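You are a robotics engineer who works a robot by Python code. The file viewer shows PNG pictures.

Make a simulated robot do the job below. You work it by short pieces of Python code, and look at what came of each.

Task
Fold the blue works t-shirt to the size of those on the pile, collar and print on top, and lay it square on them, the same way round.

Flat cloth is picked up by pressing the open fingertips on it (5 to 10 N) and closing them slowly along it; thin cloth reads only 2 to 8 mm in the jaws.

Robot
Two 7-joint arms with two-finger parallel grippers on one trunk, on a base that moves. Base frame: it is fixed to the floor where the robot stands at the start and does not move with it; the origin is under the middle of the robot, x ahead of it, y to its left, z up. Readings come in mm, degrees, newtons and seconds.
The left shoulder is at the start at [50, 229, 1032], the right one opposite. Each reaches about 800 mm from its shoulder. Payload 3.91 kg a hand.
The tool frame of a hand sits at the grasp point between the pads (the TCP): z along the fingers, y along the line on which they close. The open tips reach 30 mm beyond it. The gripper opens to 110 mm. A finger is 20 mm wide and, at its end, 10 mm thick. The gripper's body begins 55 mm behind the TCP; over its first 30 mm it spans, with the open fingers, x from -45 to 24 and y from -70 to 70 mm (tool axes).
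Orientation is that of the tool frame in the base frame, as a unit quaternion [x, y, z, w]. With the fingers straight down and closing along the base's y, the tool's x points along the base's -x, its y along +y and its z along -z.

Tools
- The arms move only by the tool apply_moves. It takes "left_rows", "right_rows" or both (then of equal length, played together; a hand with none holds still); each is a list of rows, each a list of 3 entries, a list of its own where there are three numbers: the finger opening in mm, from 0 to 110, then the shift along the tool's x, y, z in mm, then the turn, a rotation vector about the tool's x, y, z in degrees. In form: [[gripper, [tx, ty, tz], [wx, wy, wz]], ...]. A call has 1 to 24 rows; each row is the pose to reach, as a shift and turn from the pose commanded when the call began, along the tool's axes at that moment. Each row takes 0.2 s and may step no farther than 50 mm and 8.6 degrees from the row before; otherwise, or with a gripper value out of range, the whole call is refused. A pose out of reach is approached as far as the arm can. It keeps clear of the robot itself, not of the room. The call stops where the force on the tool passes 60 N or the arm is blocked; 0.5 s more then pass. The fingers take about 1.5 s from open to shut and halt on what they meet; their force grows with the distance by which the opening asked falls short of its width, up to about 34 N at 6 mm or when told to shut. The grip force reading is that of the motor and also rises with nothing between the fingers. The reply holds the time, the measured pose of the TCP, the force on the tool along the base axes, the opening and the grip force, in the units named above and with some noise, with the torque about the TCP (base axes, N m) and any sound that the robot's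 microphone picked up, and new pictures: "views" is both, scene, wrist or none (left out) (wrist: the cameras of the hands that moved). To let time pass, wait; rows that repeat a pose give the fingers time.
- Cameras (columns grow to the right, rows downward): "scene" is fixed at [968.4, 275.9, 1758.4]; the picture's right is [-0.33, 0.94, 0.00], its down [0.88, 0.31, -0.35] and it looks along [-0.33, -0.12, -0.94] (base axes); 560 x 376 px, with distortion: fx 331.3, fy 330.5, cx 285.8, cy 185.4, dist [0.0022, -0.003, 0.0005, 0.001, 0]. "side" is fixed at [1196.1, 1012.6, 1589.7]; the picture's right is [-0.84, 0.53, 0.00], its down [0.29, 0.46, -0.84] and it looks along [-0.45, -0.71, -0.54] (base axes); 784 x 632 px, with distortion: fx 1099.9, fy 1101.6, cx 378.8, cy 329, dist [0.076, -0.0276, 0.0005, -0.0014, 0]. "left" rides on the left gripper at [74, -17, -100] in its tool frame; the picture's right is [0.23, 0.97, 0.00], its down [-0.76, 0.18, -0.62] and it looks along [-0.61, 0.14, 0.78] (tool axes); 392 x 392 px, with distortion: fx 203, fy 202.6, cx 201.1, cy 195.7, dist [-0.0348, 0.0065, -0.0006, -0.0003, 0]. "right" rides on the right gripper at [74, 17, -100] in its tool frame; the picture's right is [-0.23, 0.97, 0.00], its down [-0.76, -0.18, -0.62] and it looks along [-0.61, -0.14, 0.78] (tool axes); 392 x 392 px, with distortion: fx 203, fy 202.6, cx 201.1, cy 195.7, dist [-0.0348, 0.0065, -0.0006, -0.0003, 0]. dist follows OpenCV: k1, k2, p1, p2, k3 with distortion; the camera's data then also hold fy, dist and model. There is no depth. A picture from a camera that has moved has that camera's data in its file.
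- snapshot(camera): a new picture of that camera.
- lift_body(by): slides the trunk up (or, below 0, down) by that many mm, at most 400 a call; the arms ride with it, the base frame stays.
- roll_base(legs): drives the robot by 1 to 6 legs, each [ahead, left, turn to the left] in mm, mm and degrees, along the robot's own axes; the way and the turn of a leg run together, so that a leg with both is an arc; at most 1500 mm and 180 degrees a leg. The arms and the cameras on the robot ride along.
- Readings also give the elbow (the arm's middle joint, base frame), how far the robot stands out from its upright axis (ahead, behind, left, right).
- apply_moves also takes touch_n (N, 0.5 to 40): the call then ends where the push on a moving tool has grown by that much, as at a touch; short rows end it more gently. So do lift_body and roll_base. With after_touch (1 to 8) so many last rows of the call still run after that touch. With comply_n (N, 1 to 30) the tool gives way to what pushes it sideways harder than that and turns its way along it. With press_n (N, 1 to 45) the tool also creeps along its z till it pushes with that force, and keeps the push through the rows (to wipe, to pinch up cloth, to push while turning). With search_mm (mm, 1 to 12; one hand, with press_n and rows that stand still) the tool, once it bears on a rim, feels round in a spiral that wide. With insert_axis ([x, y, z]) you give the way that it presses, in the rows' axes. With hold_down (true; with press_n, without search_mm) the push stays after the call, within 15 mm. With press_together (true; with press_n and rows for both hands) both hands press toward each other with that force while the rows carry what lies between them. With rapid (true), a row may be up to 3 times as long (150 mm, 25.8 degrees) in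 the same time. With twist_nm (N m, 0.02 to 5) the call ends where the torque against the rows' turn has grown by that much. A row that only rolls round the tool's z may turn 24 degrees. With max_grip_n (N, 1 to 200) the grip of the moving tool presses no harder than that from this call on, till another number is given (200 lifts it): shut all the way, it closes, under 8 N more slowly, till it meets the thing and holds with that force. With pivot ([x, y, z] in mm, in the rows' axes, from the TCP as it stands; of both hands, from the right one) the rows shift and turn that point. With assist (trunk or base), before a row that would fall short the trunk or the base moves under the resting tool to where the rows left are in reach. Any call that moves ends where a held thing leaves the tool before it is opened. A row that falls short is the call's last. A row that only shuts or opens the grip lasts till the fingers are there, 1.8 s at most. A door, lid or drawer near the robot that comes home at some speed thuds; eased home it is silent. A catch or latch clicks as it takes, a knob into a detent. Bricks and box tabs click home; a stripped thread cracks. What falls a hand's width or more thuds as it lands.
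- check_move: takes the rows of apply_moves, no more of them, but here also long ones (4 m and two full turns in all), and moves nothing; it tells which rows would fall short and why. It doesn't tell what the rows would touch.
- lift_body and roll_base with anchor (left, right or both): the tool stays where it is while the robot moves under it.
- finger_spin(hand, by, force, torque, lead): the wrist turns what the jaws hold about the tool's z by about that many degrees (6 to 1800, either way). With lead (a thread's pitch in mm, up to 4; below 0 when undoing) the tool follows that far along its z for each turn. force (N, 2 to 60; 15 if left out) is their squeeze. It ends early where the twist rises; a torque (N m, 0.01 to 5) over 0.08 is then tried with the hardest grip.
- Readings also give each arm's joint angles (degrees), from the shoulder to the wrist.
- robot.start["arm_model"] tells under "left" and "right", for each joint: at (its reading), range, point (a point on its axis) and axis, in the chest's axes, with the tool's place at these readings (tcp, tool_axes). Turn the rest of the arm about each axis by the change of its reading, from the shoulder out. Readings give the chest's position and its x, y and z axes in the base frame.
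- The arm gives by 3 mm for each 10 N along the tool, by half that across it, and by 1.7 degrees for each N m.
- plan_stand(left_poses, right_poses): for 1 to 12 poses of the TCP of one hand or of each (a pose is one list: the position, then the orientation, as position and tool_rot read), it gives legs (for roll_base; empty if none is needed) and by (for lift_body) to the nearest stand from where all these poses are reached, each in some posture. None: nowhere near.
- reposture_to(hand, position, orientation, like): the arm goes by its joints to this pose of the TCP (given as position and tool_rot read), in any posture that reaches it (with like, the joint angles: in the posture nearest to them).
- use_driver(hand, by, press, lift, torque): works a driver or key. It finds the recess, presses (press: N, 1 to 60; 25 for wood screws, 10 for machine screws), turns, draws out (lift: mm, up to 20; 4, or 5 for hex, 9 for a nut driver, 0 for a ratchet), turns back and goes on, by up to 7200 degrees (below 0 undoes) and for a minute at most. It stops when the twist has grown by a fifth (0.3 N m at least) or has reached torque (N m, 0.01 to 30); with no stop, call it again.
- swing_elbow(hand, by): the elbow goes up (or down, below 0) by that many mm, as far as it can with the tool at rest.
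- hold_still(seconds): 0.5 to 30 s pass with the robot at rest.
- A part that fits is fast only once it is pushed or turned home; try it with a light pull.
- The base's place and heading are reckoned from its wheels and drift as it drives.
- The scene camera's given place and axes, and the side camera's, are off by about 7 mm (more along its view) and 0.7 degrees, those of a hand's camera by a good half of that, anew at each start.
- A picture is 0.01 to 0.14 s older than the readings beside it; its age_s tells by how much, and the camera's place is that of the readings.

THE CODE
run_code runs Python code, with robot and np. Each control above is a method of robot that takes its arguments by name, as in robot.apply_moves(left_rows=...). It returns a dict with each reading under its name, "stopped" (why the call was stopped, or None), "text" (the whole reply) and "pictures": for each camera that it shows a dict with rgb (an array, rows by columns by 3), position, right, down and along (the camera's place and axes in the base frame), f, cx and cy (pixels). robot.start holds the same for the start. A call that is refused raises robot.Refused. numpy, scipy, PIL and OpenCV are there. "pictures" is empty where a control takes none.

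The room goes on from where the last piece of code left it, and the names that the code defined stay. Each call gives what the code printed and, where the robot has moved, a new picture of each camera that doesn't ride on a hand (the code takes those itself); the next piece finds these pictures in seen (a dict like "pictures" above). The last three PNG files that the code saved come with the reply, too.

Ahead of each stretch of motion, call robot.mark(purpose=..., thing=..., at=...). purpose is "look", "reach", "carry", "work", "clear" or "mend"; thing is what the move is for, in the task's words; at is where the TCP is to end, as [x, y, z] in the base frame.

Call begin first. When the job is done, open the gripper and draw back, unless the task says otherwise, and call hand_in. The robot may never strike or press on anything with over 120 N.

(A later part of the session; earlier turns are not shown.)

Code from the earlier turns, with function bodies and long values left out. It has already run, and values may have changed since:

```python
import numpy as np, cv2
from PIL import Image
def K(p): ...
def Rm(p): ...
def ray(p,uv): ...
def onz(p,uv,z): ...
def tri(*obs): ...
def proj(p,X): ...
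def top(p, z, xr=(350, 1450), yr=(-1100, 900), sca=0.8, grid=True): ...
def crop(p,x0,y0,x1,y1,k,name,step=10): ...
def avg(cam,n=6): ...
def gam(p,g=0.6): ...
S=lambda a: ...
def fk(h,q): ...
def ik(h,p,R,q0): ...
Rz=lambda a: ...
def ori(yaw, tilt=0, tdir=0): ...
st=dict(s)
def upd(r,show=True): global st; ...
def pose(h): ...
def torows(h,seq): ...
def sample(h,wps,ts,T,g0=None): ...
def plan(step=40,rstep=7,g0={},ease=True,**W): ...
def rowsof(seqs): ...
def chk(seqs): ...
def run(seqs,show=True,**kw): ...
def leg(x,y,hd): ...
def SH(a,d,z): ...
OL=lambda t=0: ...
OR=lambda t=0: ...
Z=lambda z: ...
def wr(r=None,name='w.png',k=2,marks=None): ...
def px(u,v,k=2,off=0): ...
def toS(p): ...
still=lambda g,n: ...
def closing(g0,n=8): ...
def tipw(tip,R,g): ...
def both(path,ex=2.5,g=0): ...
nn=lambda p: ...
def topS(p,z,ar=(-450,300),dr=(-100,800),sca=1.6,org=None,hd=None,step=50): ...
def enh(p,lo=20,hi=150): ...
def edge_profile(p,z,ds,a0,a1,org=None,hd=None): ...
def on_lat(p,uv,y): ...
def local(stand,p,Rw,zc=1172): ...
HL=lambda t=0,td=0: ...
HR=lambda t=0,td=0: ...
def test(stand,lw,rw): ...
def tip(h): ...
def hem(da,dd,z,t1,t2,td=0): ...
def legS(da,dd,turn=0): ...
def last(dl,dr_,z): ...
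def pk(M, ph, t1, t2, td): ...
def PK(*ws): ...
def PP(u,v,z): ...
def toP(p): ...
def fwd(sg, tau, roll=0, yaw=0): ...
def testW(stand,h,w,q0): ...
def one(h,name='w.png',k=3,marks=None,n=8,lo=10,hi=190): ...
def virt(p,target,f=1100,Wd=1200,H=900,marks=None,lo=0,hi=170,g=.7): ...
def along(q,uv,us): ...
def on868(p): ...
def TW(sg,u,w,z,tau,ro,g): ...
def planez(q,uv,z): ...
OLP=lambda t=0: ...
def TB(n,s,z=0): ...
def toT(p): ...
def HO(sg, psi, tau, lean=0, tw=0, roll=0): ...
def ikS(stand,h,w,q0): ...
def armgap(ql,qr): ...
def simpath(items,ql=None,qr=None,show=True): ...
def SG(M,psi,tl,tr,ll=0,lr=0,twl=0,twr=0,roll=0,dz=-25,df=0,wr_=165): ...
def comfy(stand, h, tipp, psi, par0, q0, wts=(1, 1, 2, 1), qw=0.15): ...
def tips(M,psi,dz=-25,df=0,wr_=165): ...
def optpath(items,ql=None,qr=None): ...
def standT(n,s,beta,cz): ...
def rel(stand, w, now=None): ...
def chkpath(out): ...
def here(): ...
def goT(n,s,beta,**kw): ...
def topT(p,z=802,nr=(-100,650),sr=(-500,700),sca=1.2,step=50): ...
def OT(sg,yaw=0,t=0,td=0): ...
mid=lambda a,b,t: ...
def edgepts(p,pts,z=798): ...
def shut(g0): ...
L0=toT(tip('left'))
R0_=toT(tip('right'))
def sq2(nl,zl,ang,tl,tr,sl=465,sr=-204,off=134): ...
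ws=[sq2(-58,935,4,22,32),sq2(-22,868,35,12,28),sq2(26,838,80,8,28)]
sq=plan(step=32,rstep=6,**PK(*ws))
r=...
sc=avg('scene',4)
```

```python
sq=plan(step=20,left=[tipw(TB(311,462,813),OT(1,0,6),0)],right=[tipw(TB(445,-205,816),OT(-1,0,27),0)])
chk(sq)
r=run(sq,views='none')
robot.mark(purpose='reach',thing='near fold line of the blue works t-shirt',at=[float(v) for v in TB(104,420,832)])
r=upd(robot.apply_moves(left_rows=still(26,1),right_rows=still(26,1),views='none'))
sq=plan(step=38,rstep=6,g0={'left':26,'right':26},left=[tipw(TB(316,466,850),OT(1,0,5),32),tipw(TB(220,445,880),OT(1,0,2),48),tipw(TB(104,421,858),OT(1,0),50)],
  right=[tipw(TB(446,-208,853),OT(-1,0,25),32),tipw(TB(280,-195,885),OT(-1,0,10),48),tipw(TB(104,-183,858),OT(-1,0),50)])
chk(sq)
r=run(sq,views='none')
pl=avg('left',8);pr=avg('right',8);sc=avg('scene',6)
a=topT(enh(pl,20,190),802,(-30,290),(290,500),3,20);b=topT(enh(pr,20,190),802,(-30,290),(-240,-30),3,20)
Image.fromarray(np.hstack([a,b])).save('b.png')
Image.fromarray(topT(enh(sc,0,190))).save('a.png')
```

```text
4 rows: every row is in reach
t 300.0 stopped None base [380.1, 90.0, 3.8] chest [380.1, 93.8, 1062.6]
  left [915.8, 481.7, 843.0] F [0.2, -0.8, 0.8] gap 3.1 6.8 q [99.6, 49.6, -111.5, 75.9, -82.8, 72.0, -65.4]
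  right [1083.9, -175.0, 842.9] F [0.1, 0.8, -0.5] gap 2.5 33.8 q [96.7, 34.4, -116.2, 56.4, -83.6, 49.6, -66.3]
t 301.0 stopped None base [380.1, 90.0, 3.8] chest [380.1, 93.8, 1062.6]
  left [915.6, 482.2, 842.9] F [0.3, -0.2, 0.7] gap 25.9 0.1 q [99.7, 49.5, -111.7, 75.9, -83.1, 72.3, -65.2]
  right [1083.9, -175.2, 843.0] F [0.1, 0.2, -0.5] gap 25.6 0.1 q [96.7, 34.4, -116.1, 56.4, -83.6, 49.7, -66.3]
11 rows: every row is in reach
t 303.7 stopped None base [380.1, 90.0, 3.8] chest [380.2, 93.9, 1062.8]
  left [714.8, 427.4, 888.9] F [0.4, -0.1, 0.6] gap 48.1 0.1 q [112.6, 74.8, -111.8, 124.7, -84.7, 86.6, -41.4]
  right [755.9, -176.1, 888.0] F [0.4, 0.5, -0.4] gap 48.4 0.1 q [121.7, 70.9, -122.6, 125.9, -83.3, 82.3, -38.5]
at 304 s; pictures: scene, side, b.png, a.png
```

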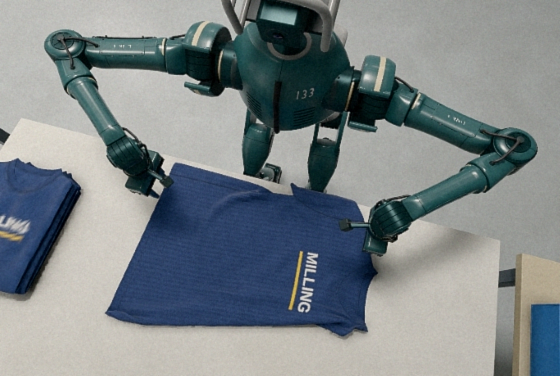

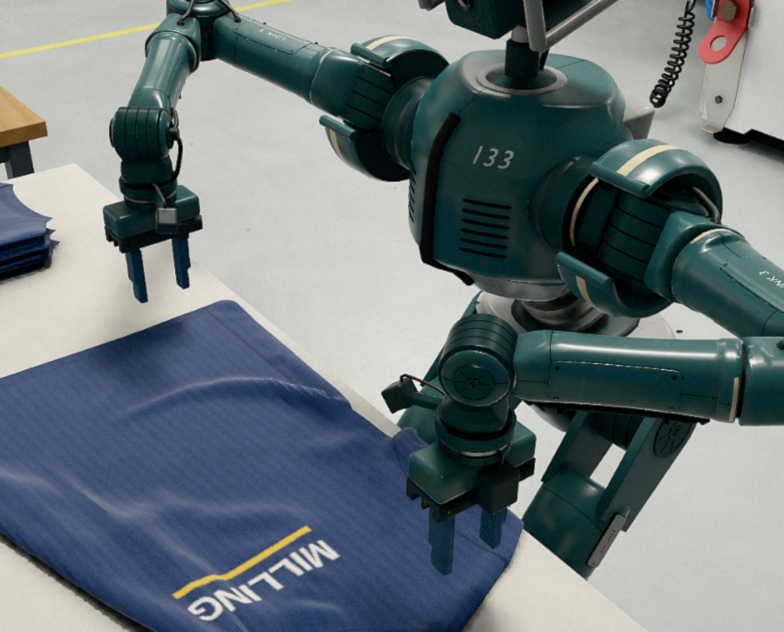

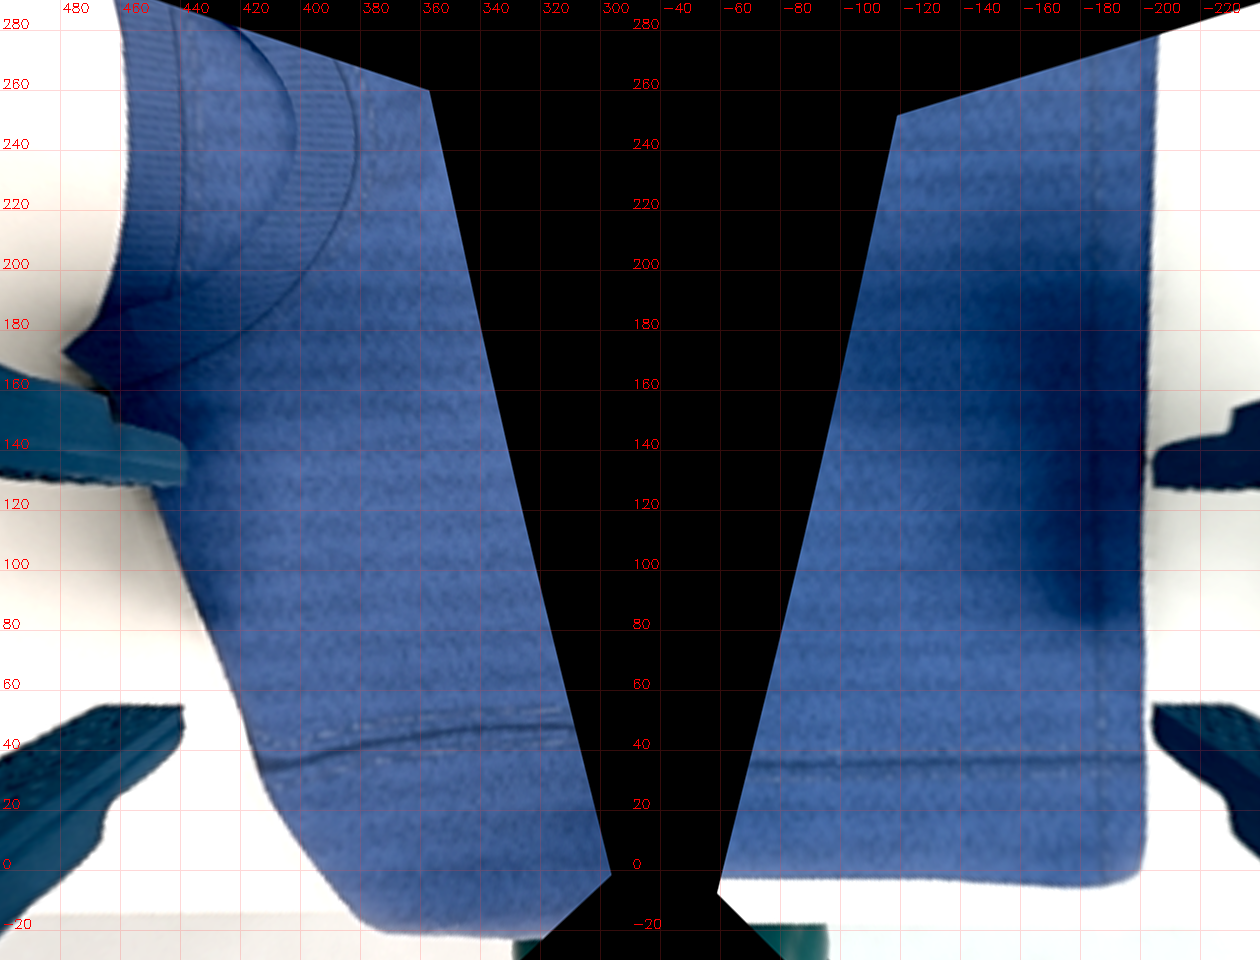

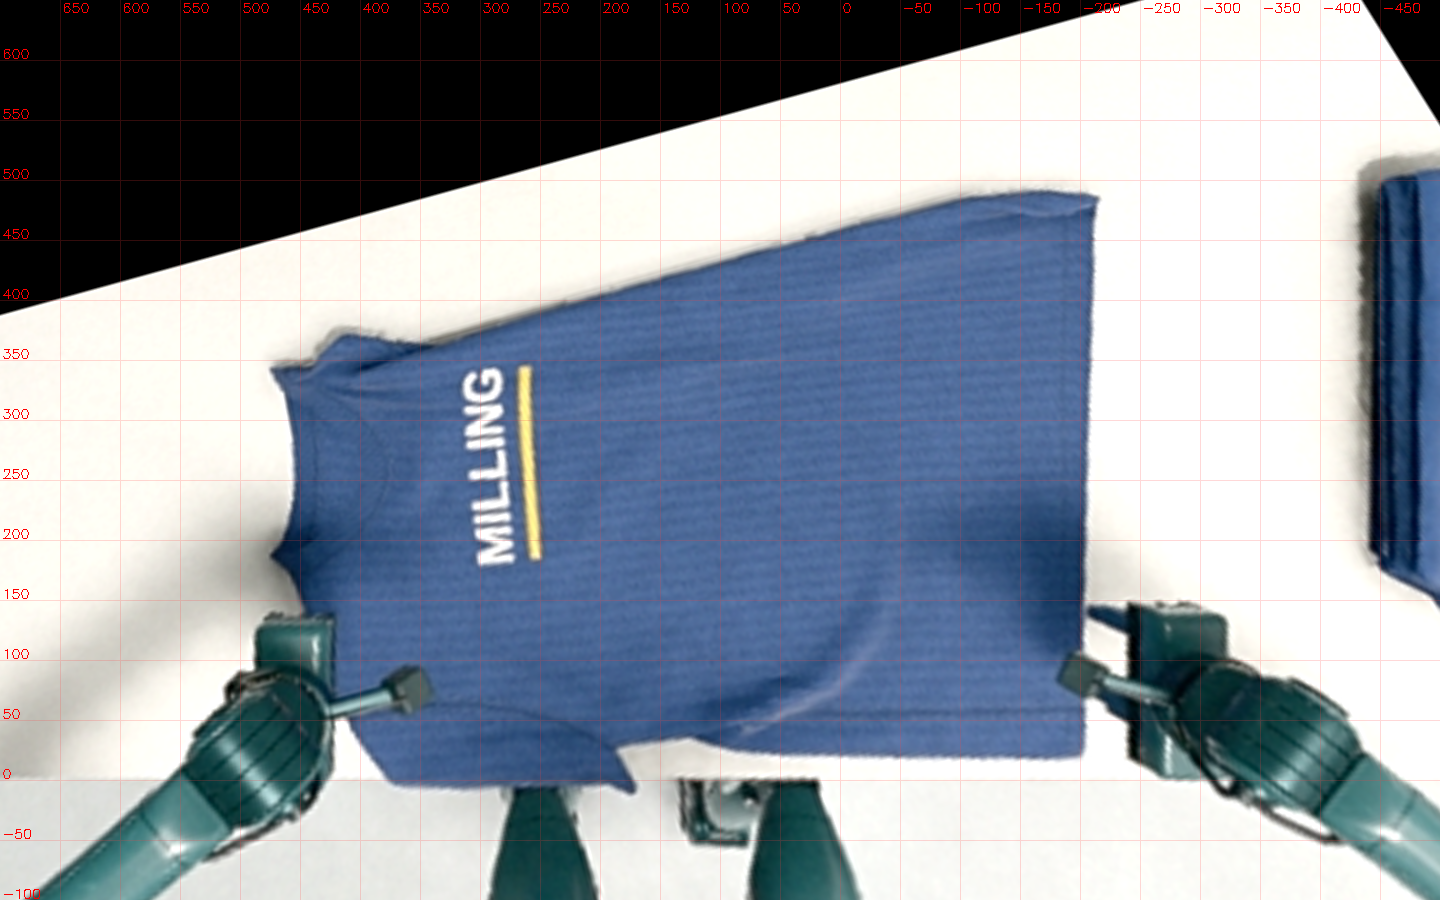

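```python
sq=plan(step=30,g0={'left':50,'right':50},left=[tipw(TB(101,417,812),OT(1,0),50)],right=[tipw(TB(108,-185,812),OT(-1,0),50)])
r=run(sq,views='none')
r=upd(robot.apply_moves(left_rows=still(50,6),right_rows=still(50,6),press_n=7,views='none'))
print(toT(tip('left')),toT(tip('right')))
if st['left_ft_force'][2]>4 and st['right_ft_force'][2]>3.5:
    r=upd(robot.apply_moves(left_rows=closing(50,5),right_rows=closing(50,5),press_n=7,views='none'))
print(toT(tip('left')),toT(tip('right')))
o=wr()
sc=avg('scene',4);Image.fromarray(topT(enh(sc,0,190))).save('a.png')
```

```text
t 304.7 stopped None base [380.1, 90.0, 3.8] chest [380.1, 93.8, 1062.8]
  left [711.9, 422.9, 841.7] F [0.3, -0.2, 0.5] gap 48.1 0.1 q [106.2, 73.9, -114.6, 125.8, -91.9, 80.4, -38.9]
  right [760.0, -177.2, 841.5] F [-0.1, 0.2, -0.2] gap 48.4 0.1 q [114.9, 69.7, -124.9, 124.5, -89.3, 75.9, -38.0]
t 306.5 stopped None base [380.1, 90.0, 3.8] chest [379.3, 93.8, 1062.9]
  left [712.8, 423.0, 831.3] F [-0.1, 0.1, 7.6] gap 47.9 1.1 q [104.6, 73.4, -115.1, 125.0, -92.9, 78.8, -39.1]
  right [760.3, -177.2, 833.4] F [-1.2, -0.9, 9.0] gap 48.4 0.0 q [113.6, 69.4, -125.2, 124.3, -90.6, 74.7, -37.7]
[101.6 417.1 801.3] [ 107.9 -185.1  803.4]
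t 309.8 stopped None base [380.1, 90.0, 3.8] chest [379.6, 93.9, 1062.8]
  left [712.8, 422.7, 831.4] F [0.3, -0.2, 6.1] gap 3.8 33.8 q [104.4, 73.7, -114.8, 125.4, -93.4, 78.6, -38.9]
  right [760.7, -176.7, 833.5] F [1.4, 0.2, 6.0] gap 4.1 33.7 q [113.4, 69.4, -124.9, 124.3, -90.6, 74.7, -37.5]
[101.9 416.7 801.4] [ 108.4 -184.5  803.5]
at 310 s; pictures: scene, side, w.png, a.png
```

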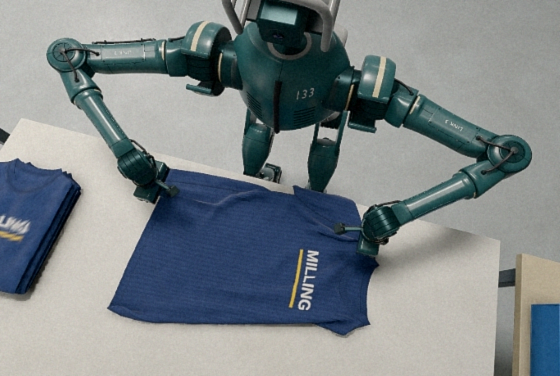

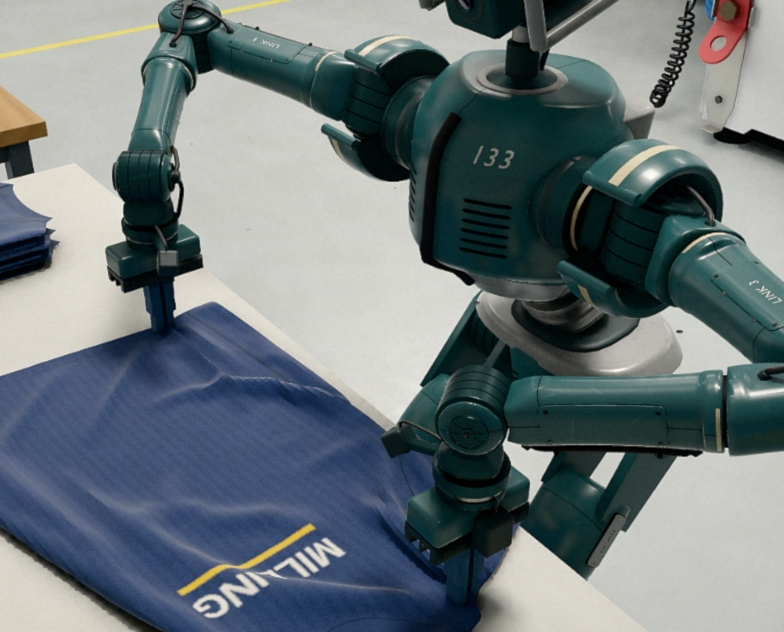

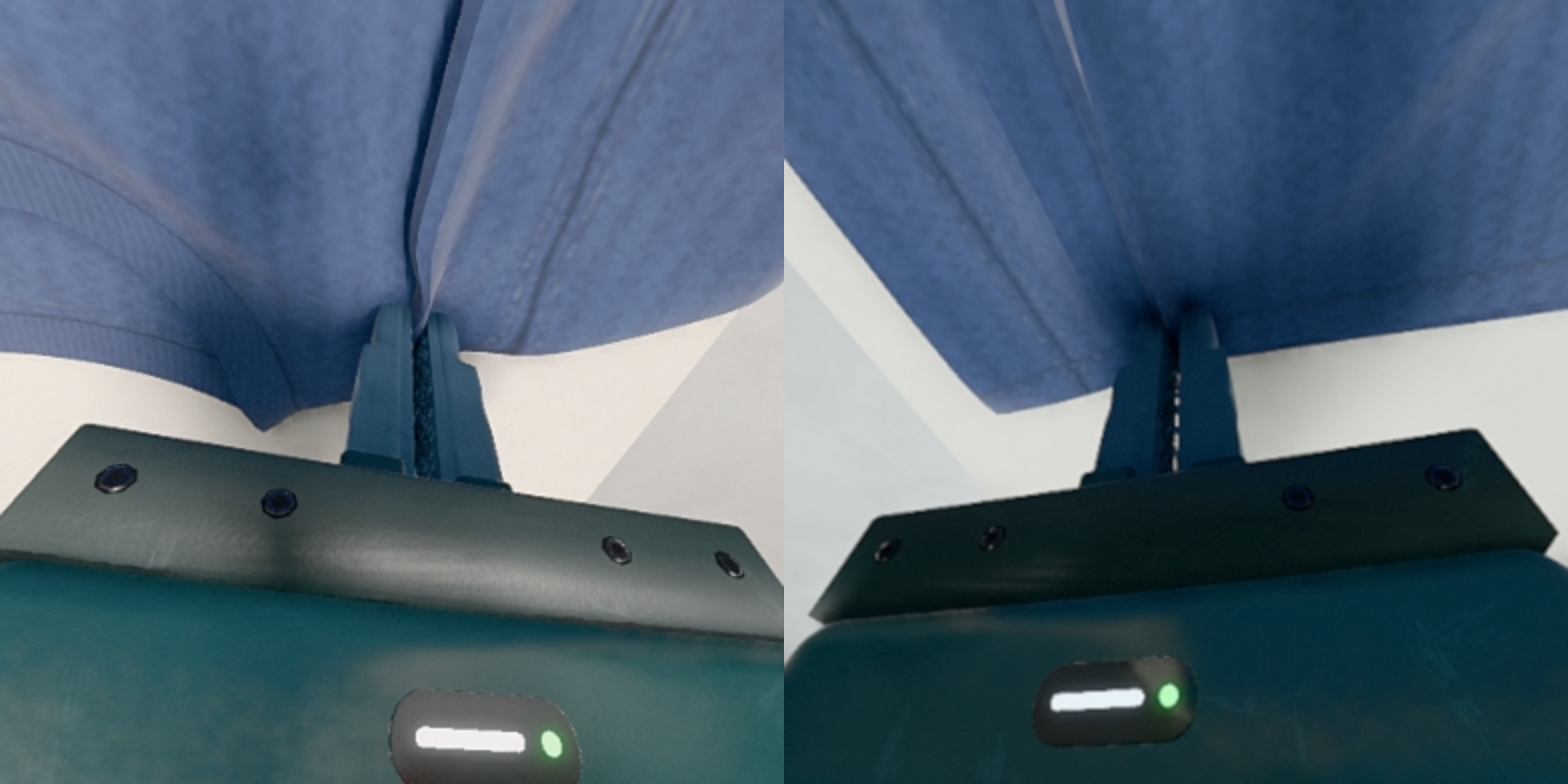

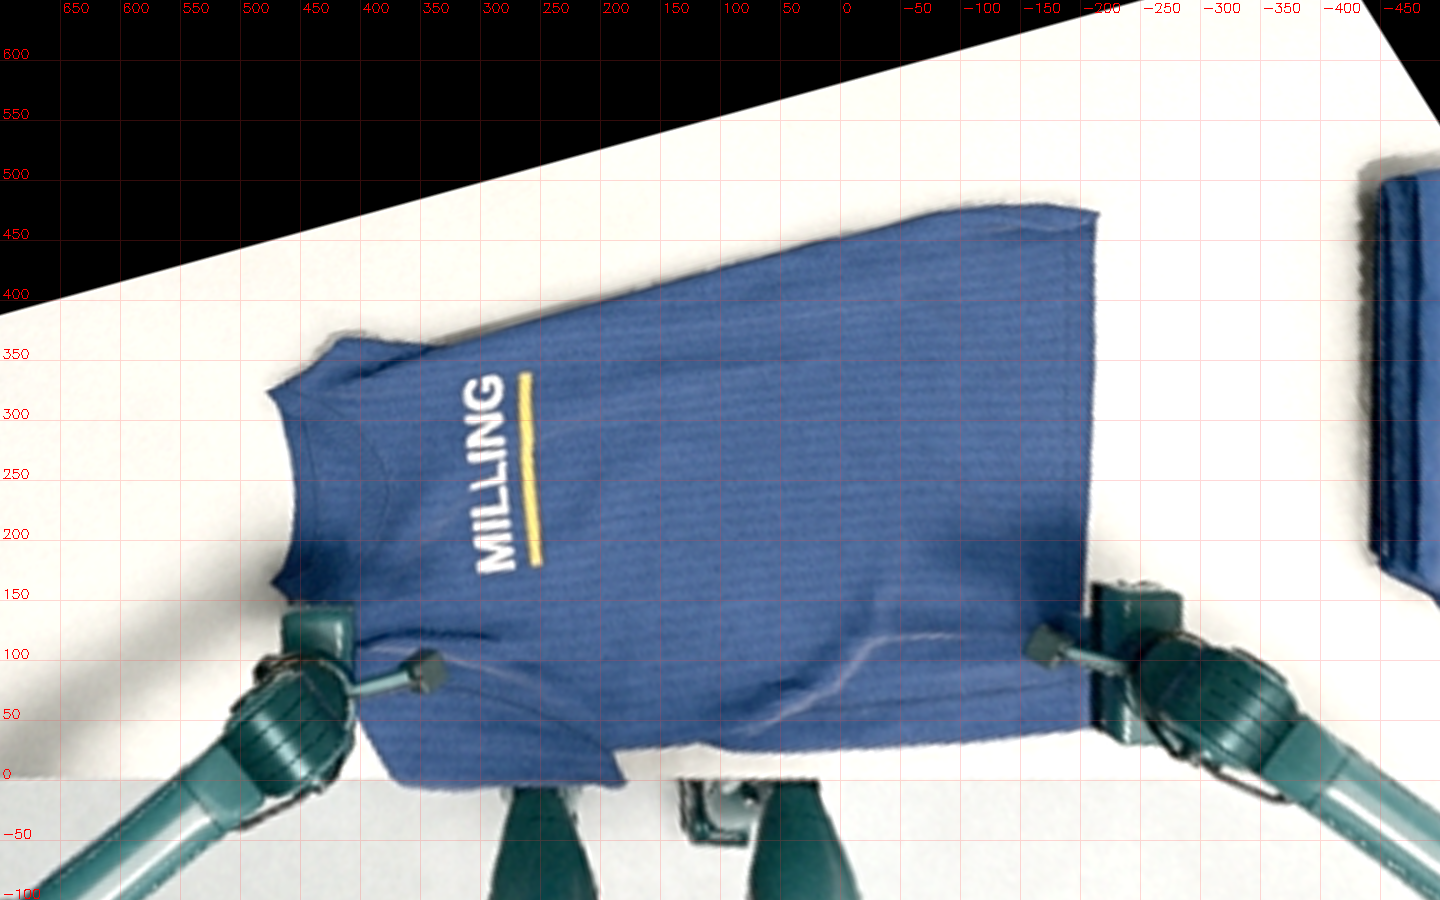

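```python
robot.mark(purpose='work',thing='first side fold of the blue works t-shirt',at=[float(v) for v in TB(210,423,1390)])
def pr2(n,z,t,sl=421,sr=-189,dn=0): return tipw(TB(n,sl,z),OT(1,0,t),0),tipw(TB(n+dn,sr,z),OT(-1,0,t),0)
ws=[pr2(125,880,6,418,-186,4),pr2(180,1030,26,420,-188,1),pr2(205,1150,40,422,-190)]
sq=plan(step=32,rstep=6,**PK(*ws))
chk(sq)
r=run(sq,views='none')
if not r['stopped']: r=upd(robot.lift_body(by=205))
o=wr()
```

```text
13 rows: every row is in reach
t 313.0 stopped None base [380.1, 90.1, 3.8] chest [380.2, 93.9, 1063.0]
  left [798.1, 433.9, 1170.3] F [0.1, -0.5, -0.1] gap 3.8 34.0 q [133.2, 66.8, -89.8, 111.2, -87.7, 92.8, -45.5]
  right [839.7, -177.0, 1169.5] F [0.5, 1.0, -1.1] gap 4.0 34.0 q [142.1, 65.4, -100.7, 111.5, -84.7, 88.6, -44.5]
t 316.4 stopped None base [380.1, 90.1, 3.8] chest [380.9, 93.8, 1266.3]
  left [798.8, 433.2, 1374.0] F [0.2, -0.5, -0.2] gap 3.8 33.7 q [134.4, 66.6, -91.3, 111.0, -87.3, 92.3, -45.5]
  right [841.0, -176.8, 1372.7] F [0.4, 0.8, -1.1] gap 4.0 34.2 q [143.5, 65.2, -102.5, 111.3, -84.3, 87.9, -44.7]
at 317 s; pictures: scene, side, w.png
```

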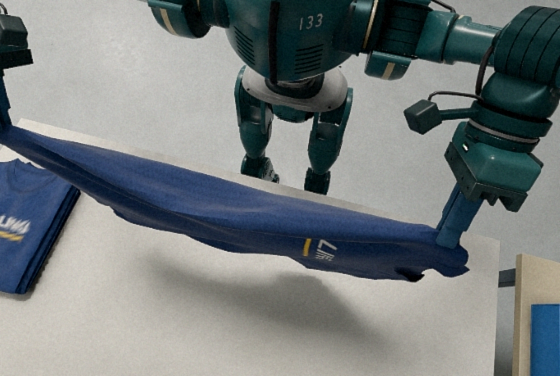

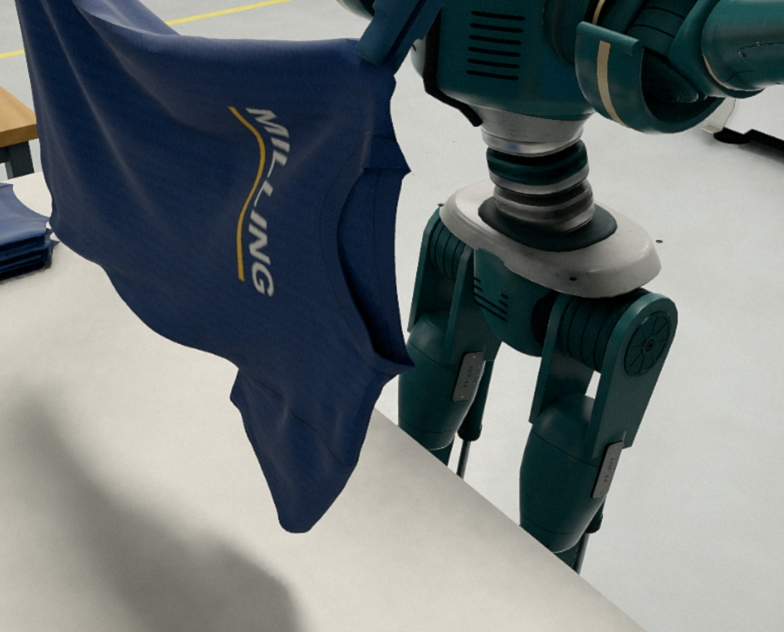

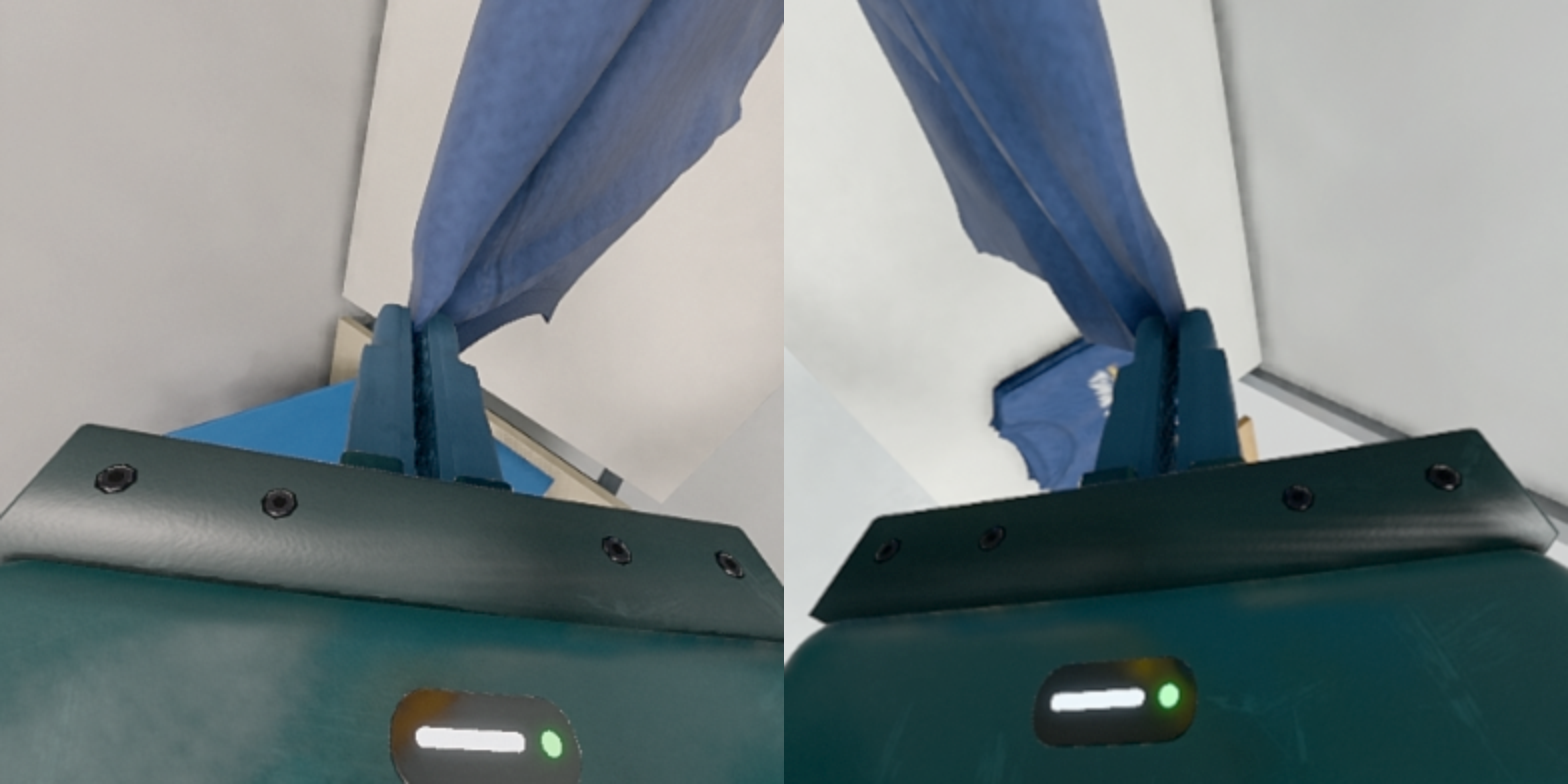

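```python
zl=toT(tip('left'))[2]
sq=plan(step=10,**PK(pr2(200,zl,40,431,-199)))
r=run(sq,views='none')
print(toT(tip('left')),toT(tip('right')))
o=wr()
```

```text
t 318.2 stopped None base [380.1, 90.0, 3.8] chest [380.6, 93.8, 1266.4]
  left [789.0, 442.7, 1375.7] F [0.3, -0.9, -0.1] gap 3.8 34.0 q [134.9, 68.6, -90.6, 111.8, -86.7, 93.3, -46.8]
  right [833.0, -186.5, 1375.2] F [0.3, 1.2, -1.2] gap 4.0 33.9 q [144.3, 67.0, -102.0, 112.4, -84.6, 89.2, -45.2]
[ 198.2  431.5 1352.6] [ 199.  -199.5 1352.2]
at 319 s; pictures: scene, side, w.png
```

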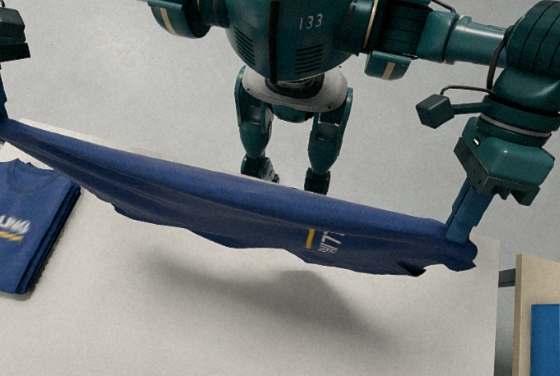

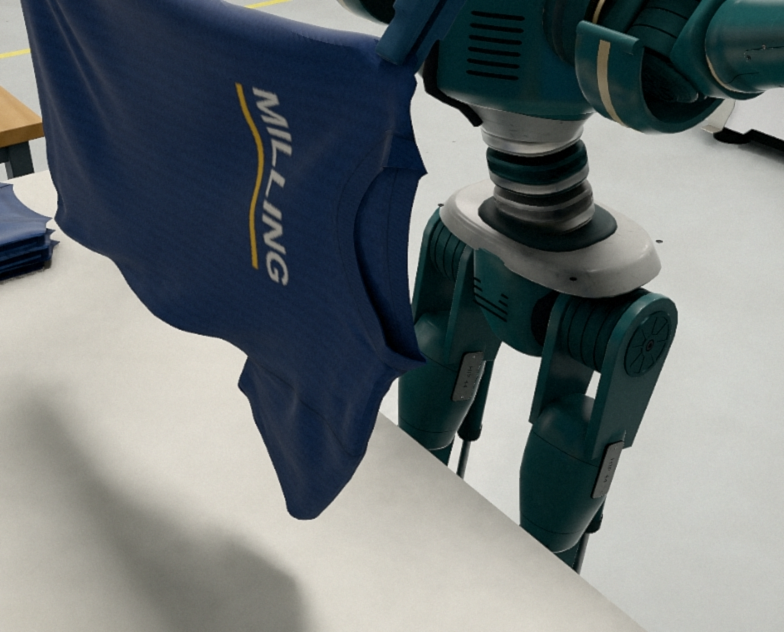

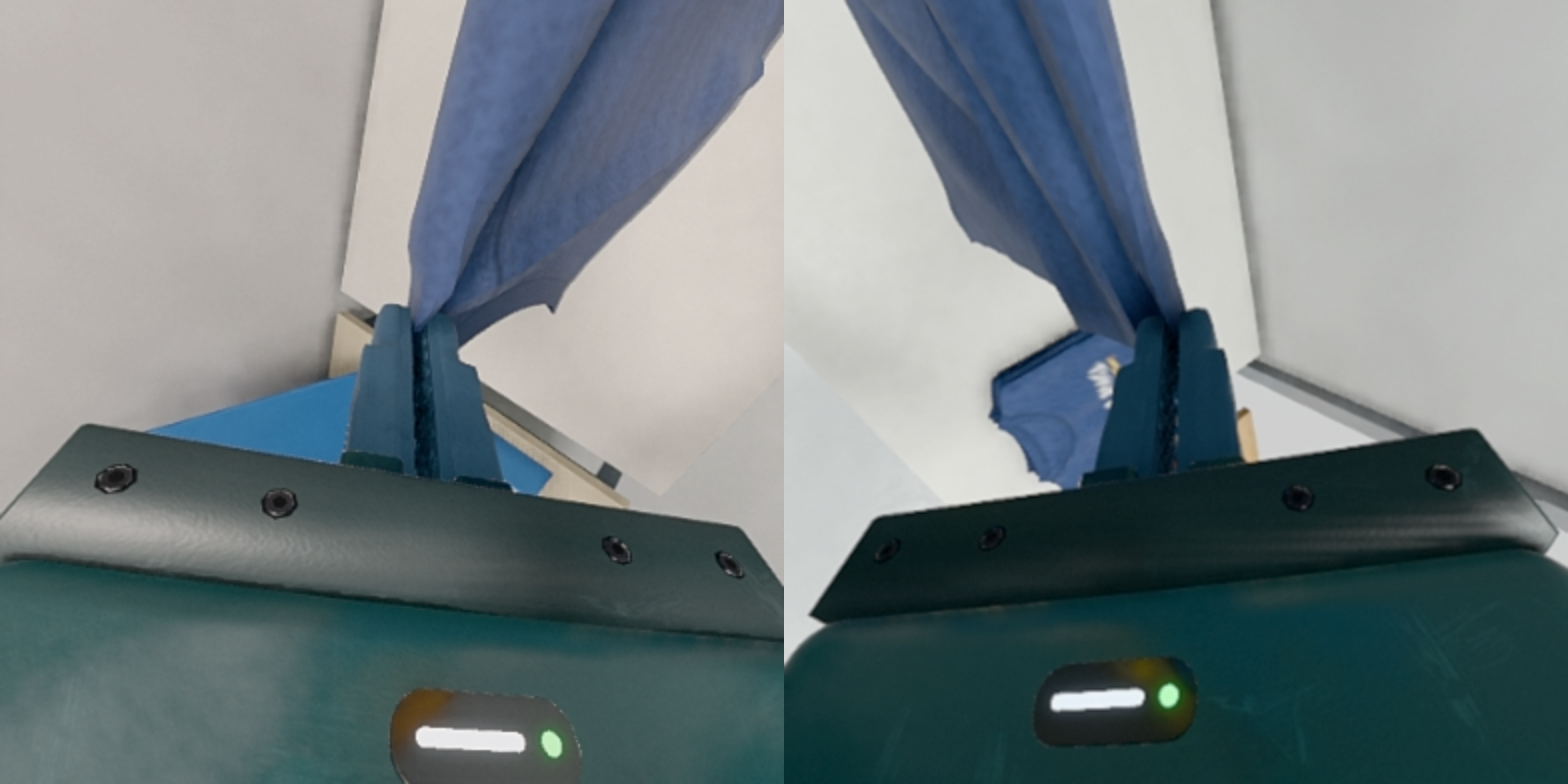

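```python
r=goT(-535,112,0)
if not r['stopped']: r=upd(robot.lift_body(by=-206))
print(toT(tip('left')),toT(tip('right')))
ws=[pr2(-70,1030,30,440,-201),pr2(-45,895,18,442,-203),pr2(25,845,16,442,-203),pr2(200,835,34,442,-203)]
sq=plan(step=32,rstep=6,**PK(*ws))
chk(sq)
o=wr()
```

```text
t 321.4 stopped None base [97.1, 79.6, 4.1] chest [97.2, 80.4, 1266.7]
  left [505.7, 429.3, 1375.9] F [0.0, -0.7, -0.1] gap 3.8 34.1 q [134.9, 68.6, -90.6, 111.7, -86.7, 93.4, -46.8]
  right [549.8, -199.8, 1375.4] F [-0.1, 1.2, -1.3] gap 4.0 34.2 q [144.3, 66.9, -102.0, 112.4, -84.6, 89.2, -45.2]
base nT [-536.  117.    0.] tips [ -85.  438. 1353.] [ -84. -193. 1352.]
t 325.1 stopped None base [96.7, 79.5, 4.1] chest [97.1, 80.8, 1061.6]
  left [505.9, 429.4, 1169.7] F [0.3, -0.9, -0.3] gap 3.8 34.1 q [134.8, 68.7, -90.4, 111.9, -86.8, 93.3, -46.7]
  right [550.4, -199.3, 1169.6] F [0.2, 1.2, -1.2] gap 4.0 33.6 q [143.9, 67.0, -101.6, 112.4, -84.8, 89.3, -45.1]
[ -85.1  437.7 1146.6] [ -83.8 -192.8 1146.6]
17 rows: every row is in reach
at 325 s; pictures: scene, side, w.png
```

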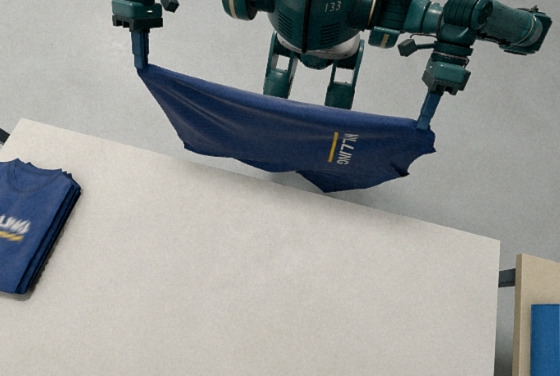

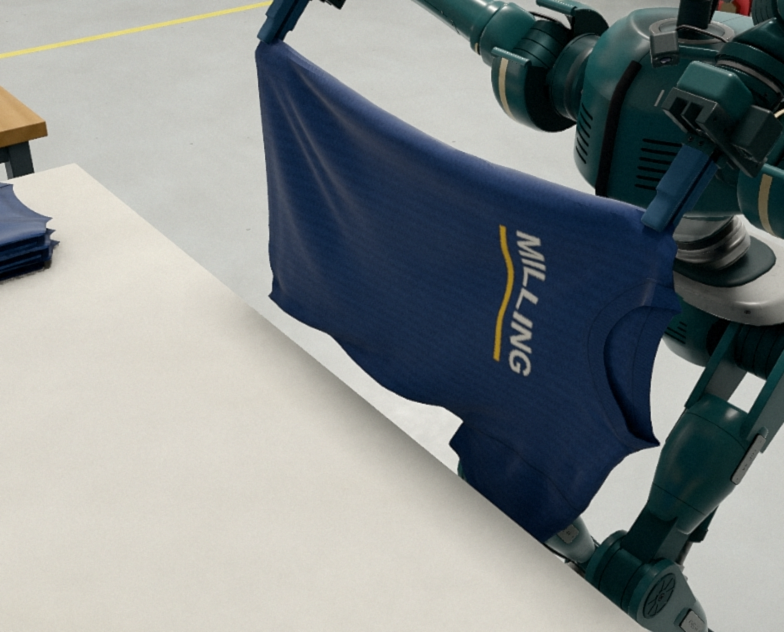

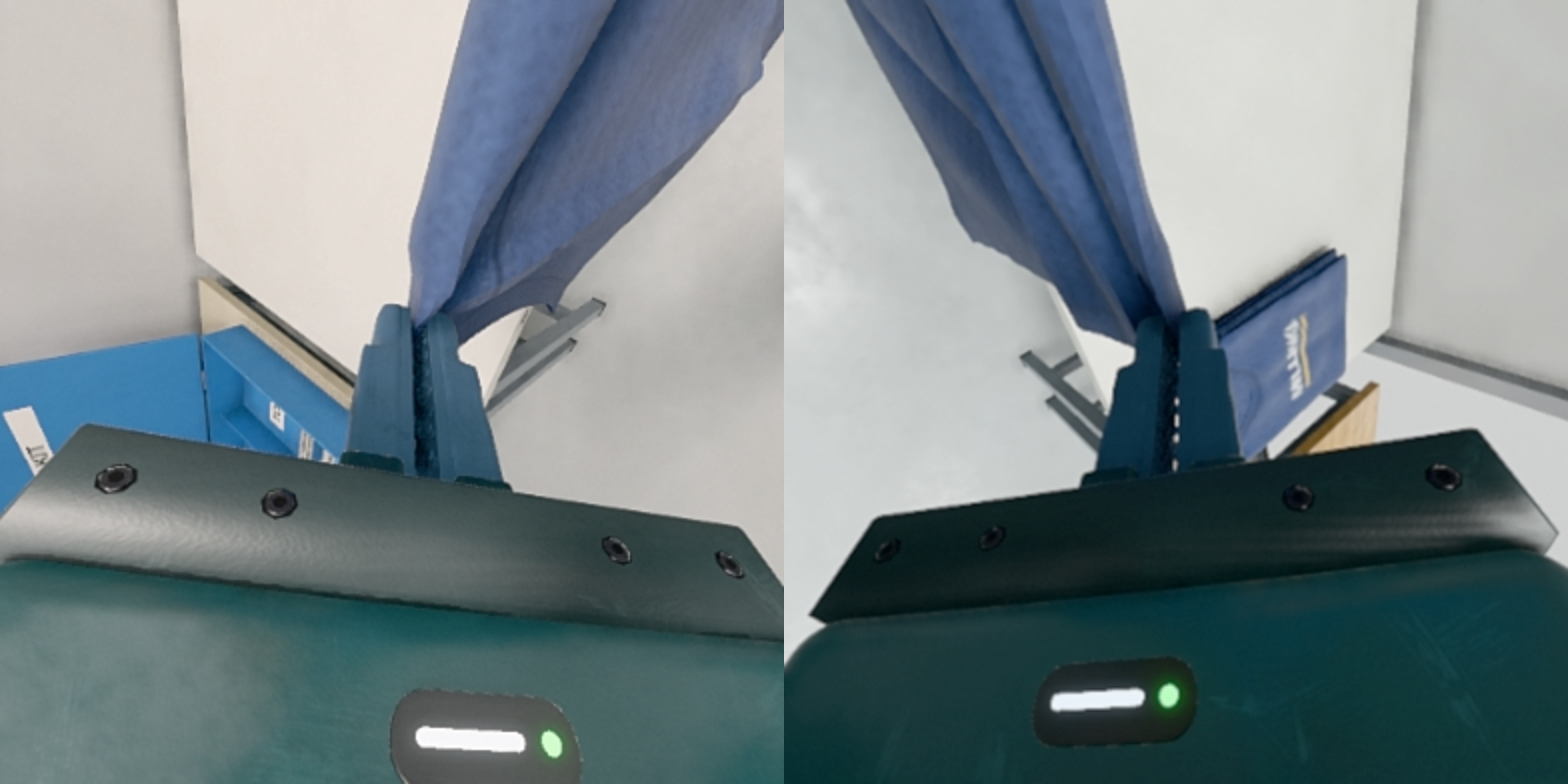

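```python
ws=[pr2(-72,1040,30,444,-201),pr2(-50,915,18,445,-202)]
sq=plan(step=32,rstep=6,**PK(*ws))
r=run(sq,views='none')
print(toT(tip('left')),toT(tip('right')))
```

```text
t 327.5 stopped None base [96.7, 79.5, 4.1] chest [97.1, 80.4, 1060.7]
  left [550.5, 439.9, 943.1] F [0.5, -2.0, -0.2] gap 3.8 33.9 q [111.5, 67.8, -104.3, 109.3, -92.4, 78.9, -48.5]
  right [594.5, -205.5, 943.2] F [0.1, 2.1, -1.0] gap 4.0 33.8 q [120.1, 65.7, -114.9, 109.9, -90.2, 74.9, -47.0]
[-49.7 444.9 914.6] [ -50.  -201.8  914.7]
at 328 s; pictures: scene, side
```

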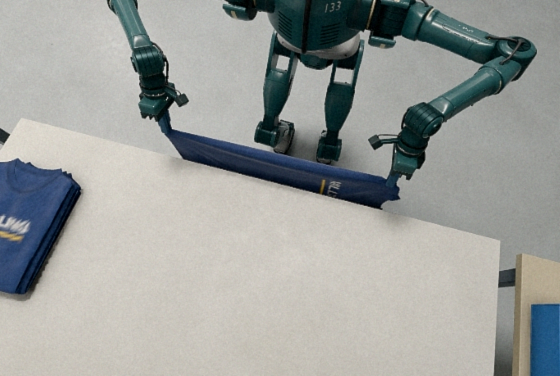

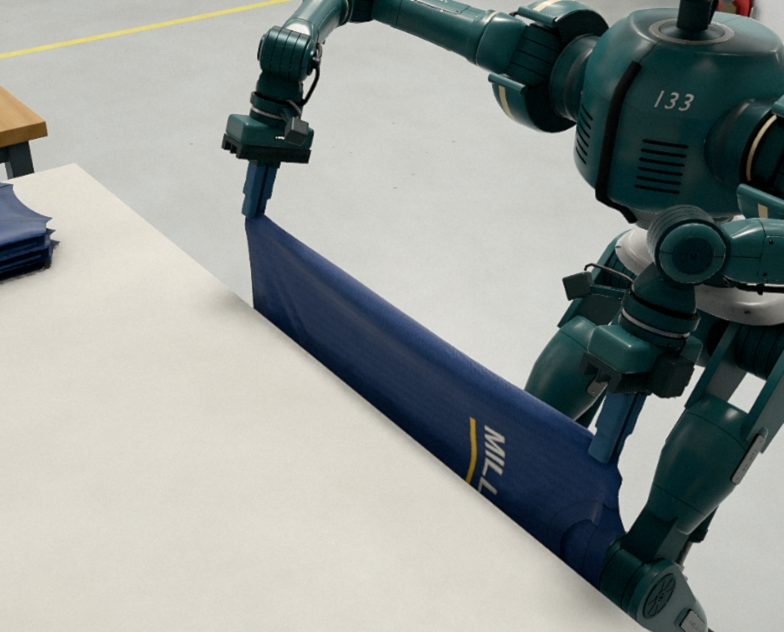

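```python
ws=[pr2(-5,862,15,445,-202),pr2(70,842,20,445,-202),pr2(200,836,34,445,-202)]
sq=plan(step=30,rstep=6,**PK(*ws))
chk(sq)
r=run(sq,views='none')
if not r['stopped']: r=goT(-236,117,0.15)
o=wr()
sc=avg('scene',4);Image.fromarray(topT(enh(sc,0,190))).save('a.png')
```

```text
10 rows: every row is in reach
t 331.3 stopped None base [96.7, 79.5, 4.1] chest [97.1, 80.5, 1061.3]
  left [791.4, 456.6, 860.1] F [-0.1, -2.0, 0.3] gap 3.8 34.3 q [90.2, 33.4, -101.3, 48.5, -93.2, 49.3, -70.7]
  right [835.9, -190.0, 859.7] F [-0.2, 1.7, -0.8] gap 4.0 33.8 q [93.9, 31.7, -110.6, 48.6, -86.4, 46.4, -69.8]
t 333.9 stopped None base [399.7, 101.9, 4.2] chest [397.7, 101.5, 1061.4]
  left [1091.0, 479.2, 859.8] F [0.1, -2.0, 0.2] gap 3.8 34.2 q [90.2, 33.5, -101.4, 48.7, -93.3, 49.3, -70.6]
  right [1137.0, -168.2, 859.0] F [-0.1, 1.9, -0.9] gap 4.0 34.3 q [93.8, 31.7, -110.6, 48.5, -86.3, 46.4, -69.9]
base nT [-233.  118.    0.] tips [500. 447. 835.] [ 501. -202.  834.]
at 334 s; pictures: scene, side, w.png, a.png
```

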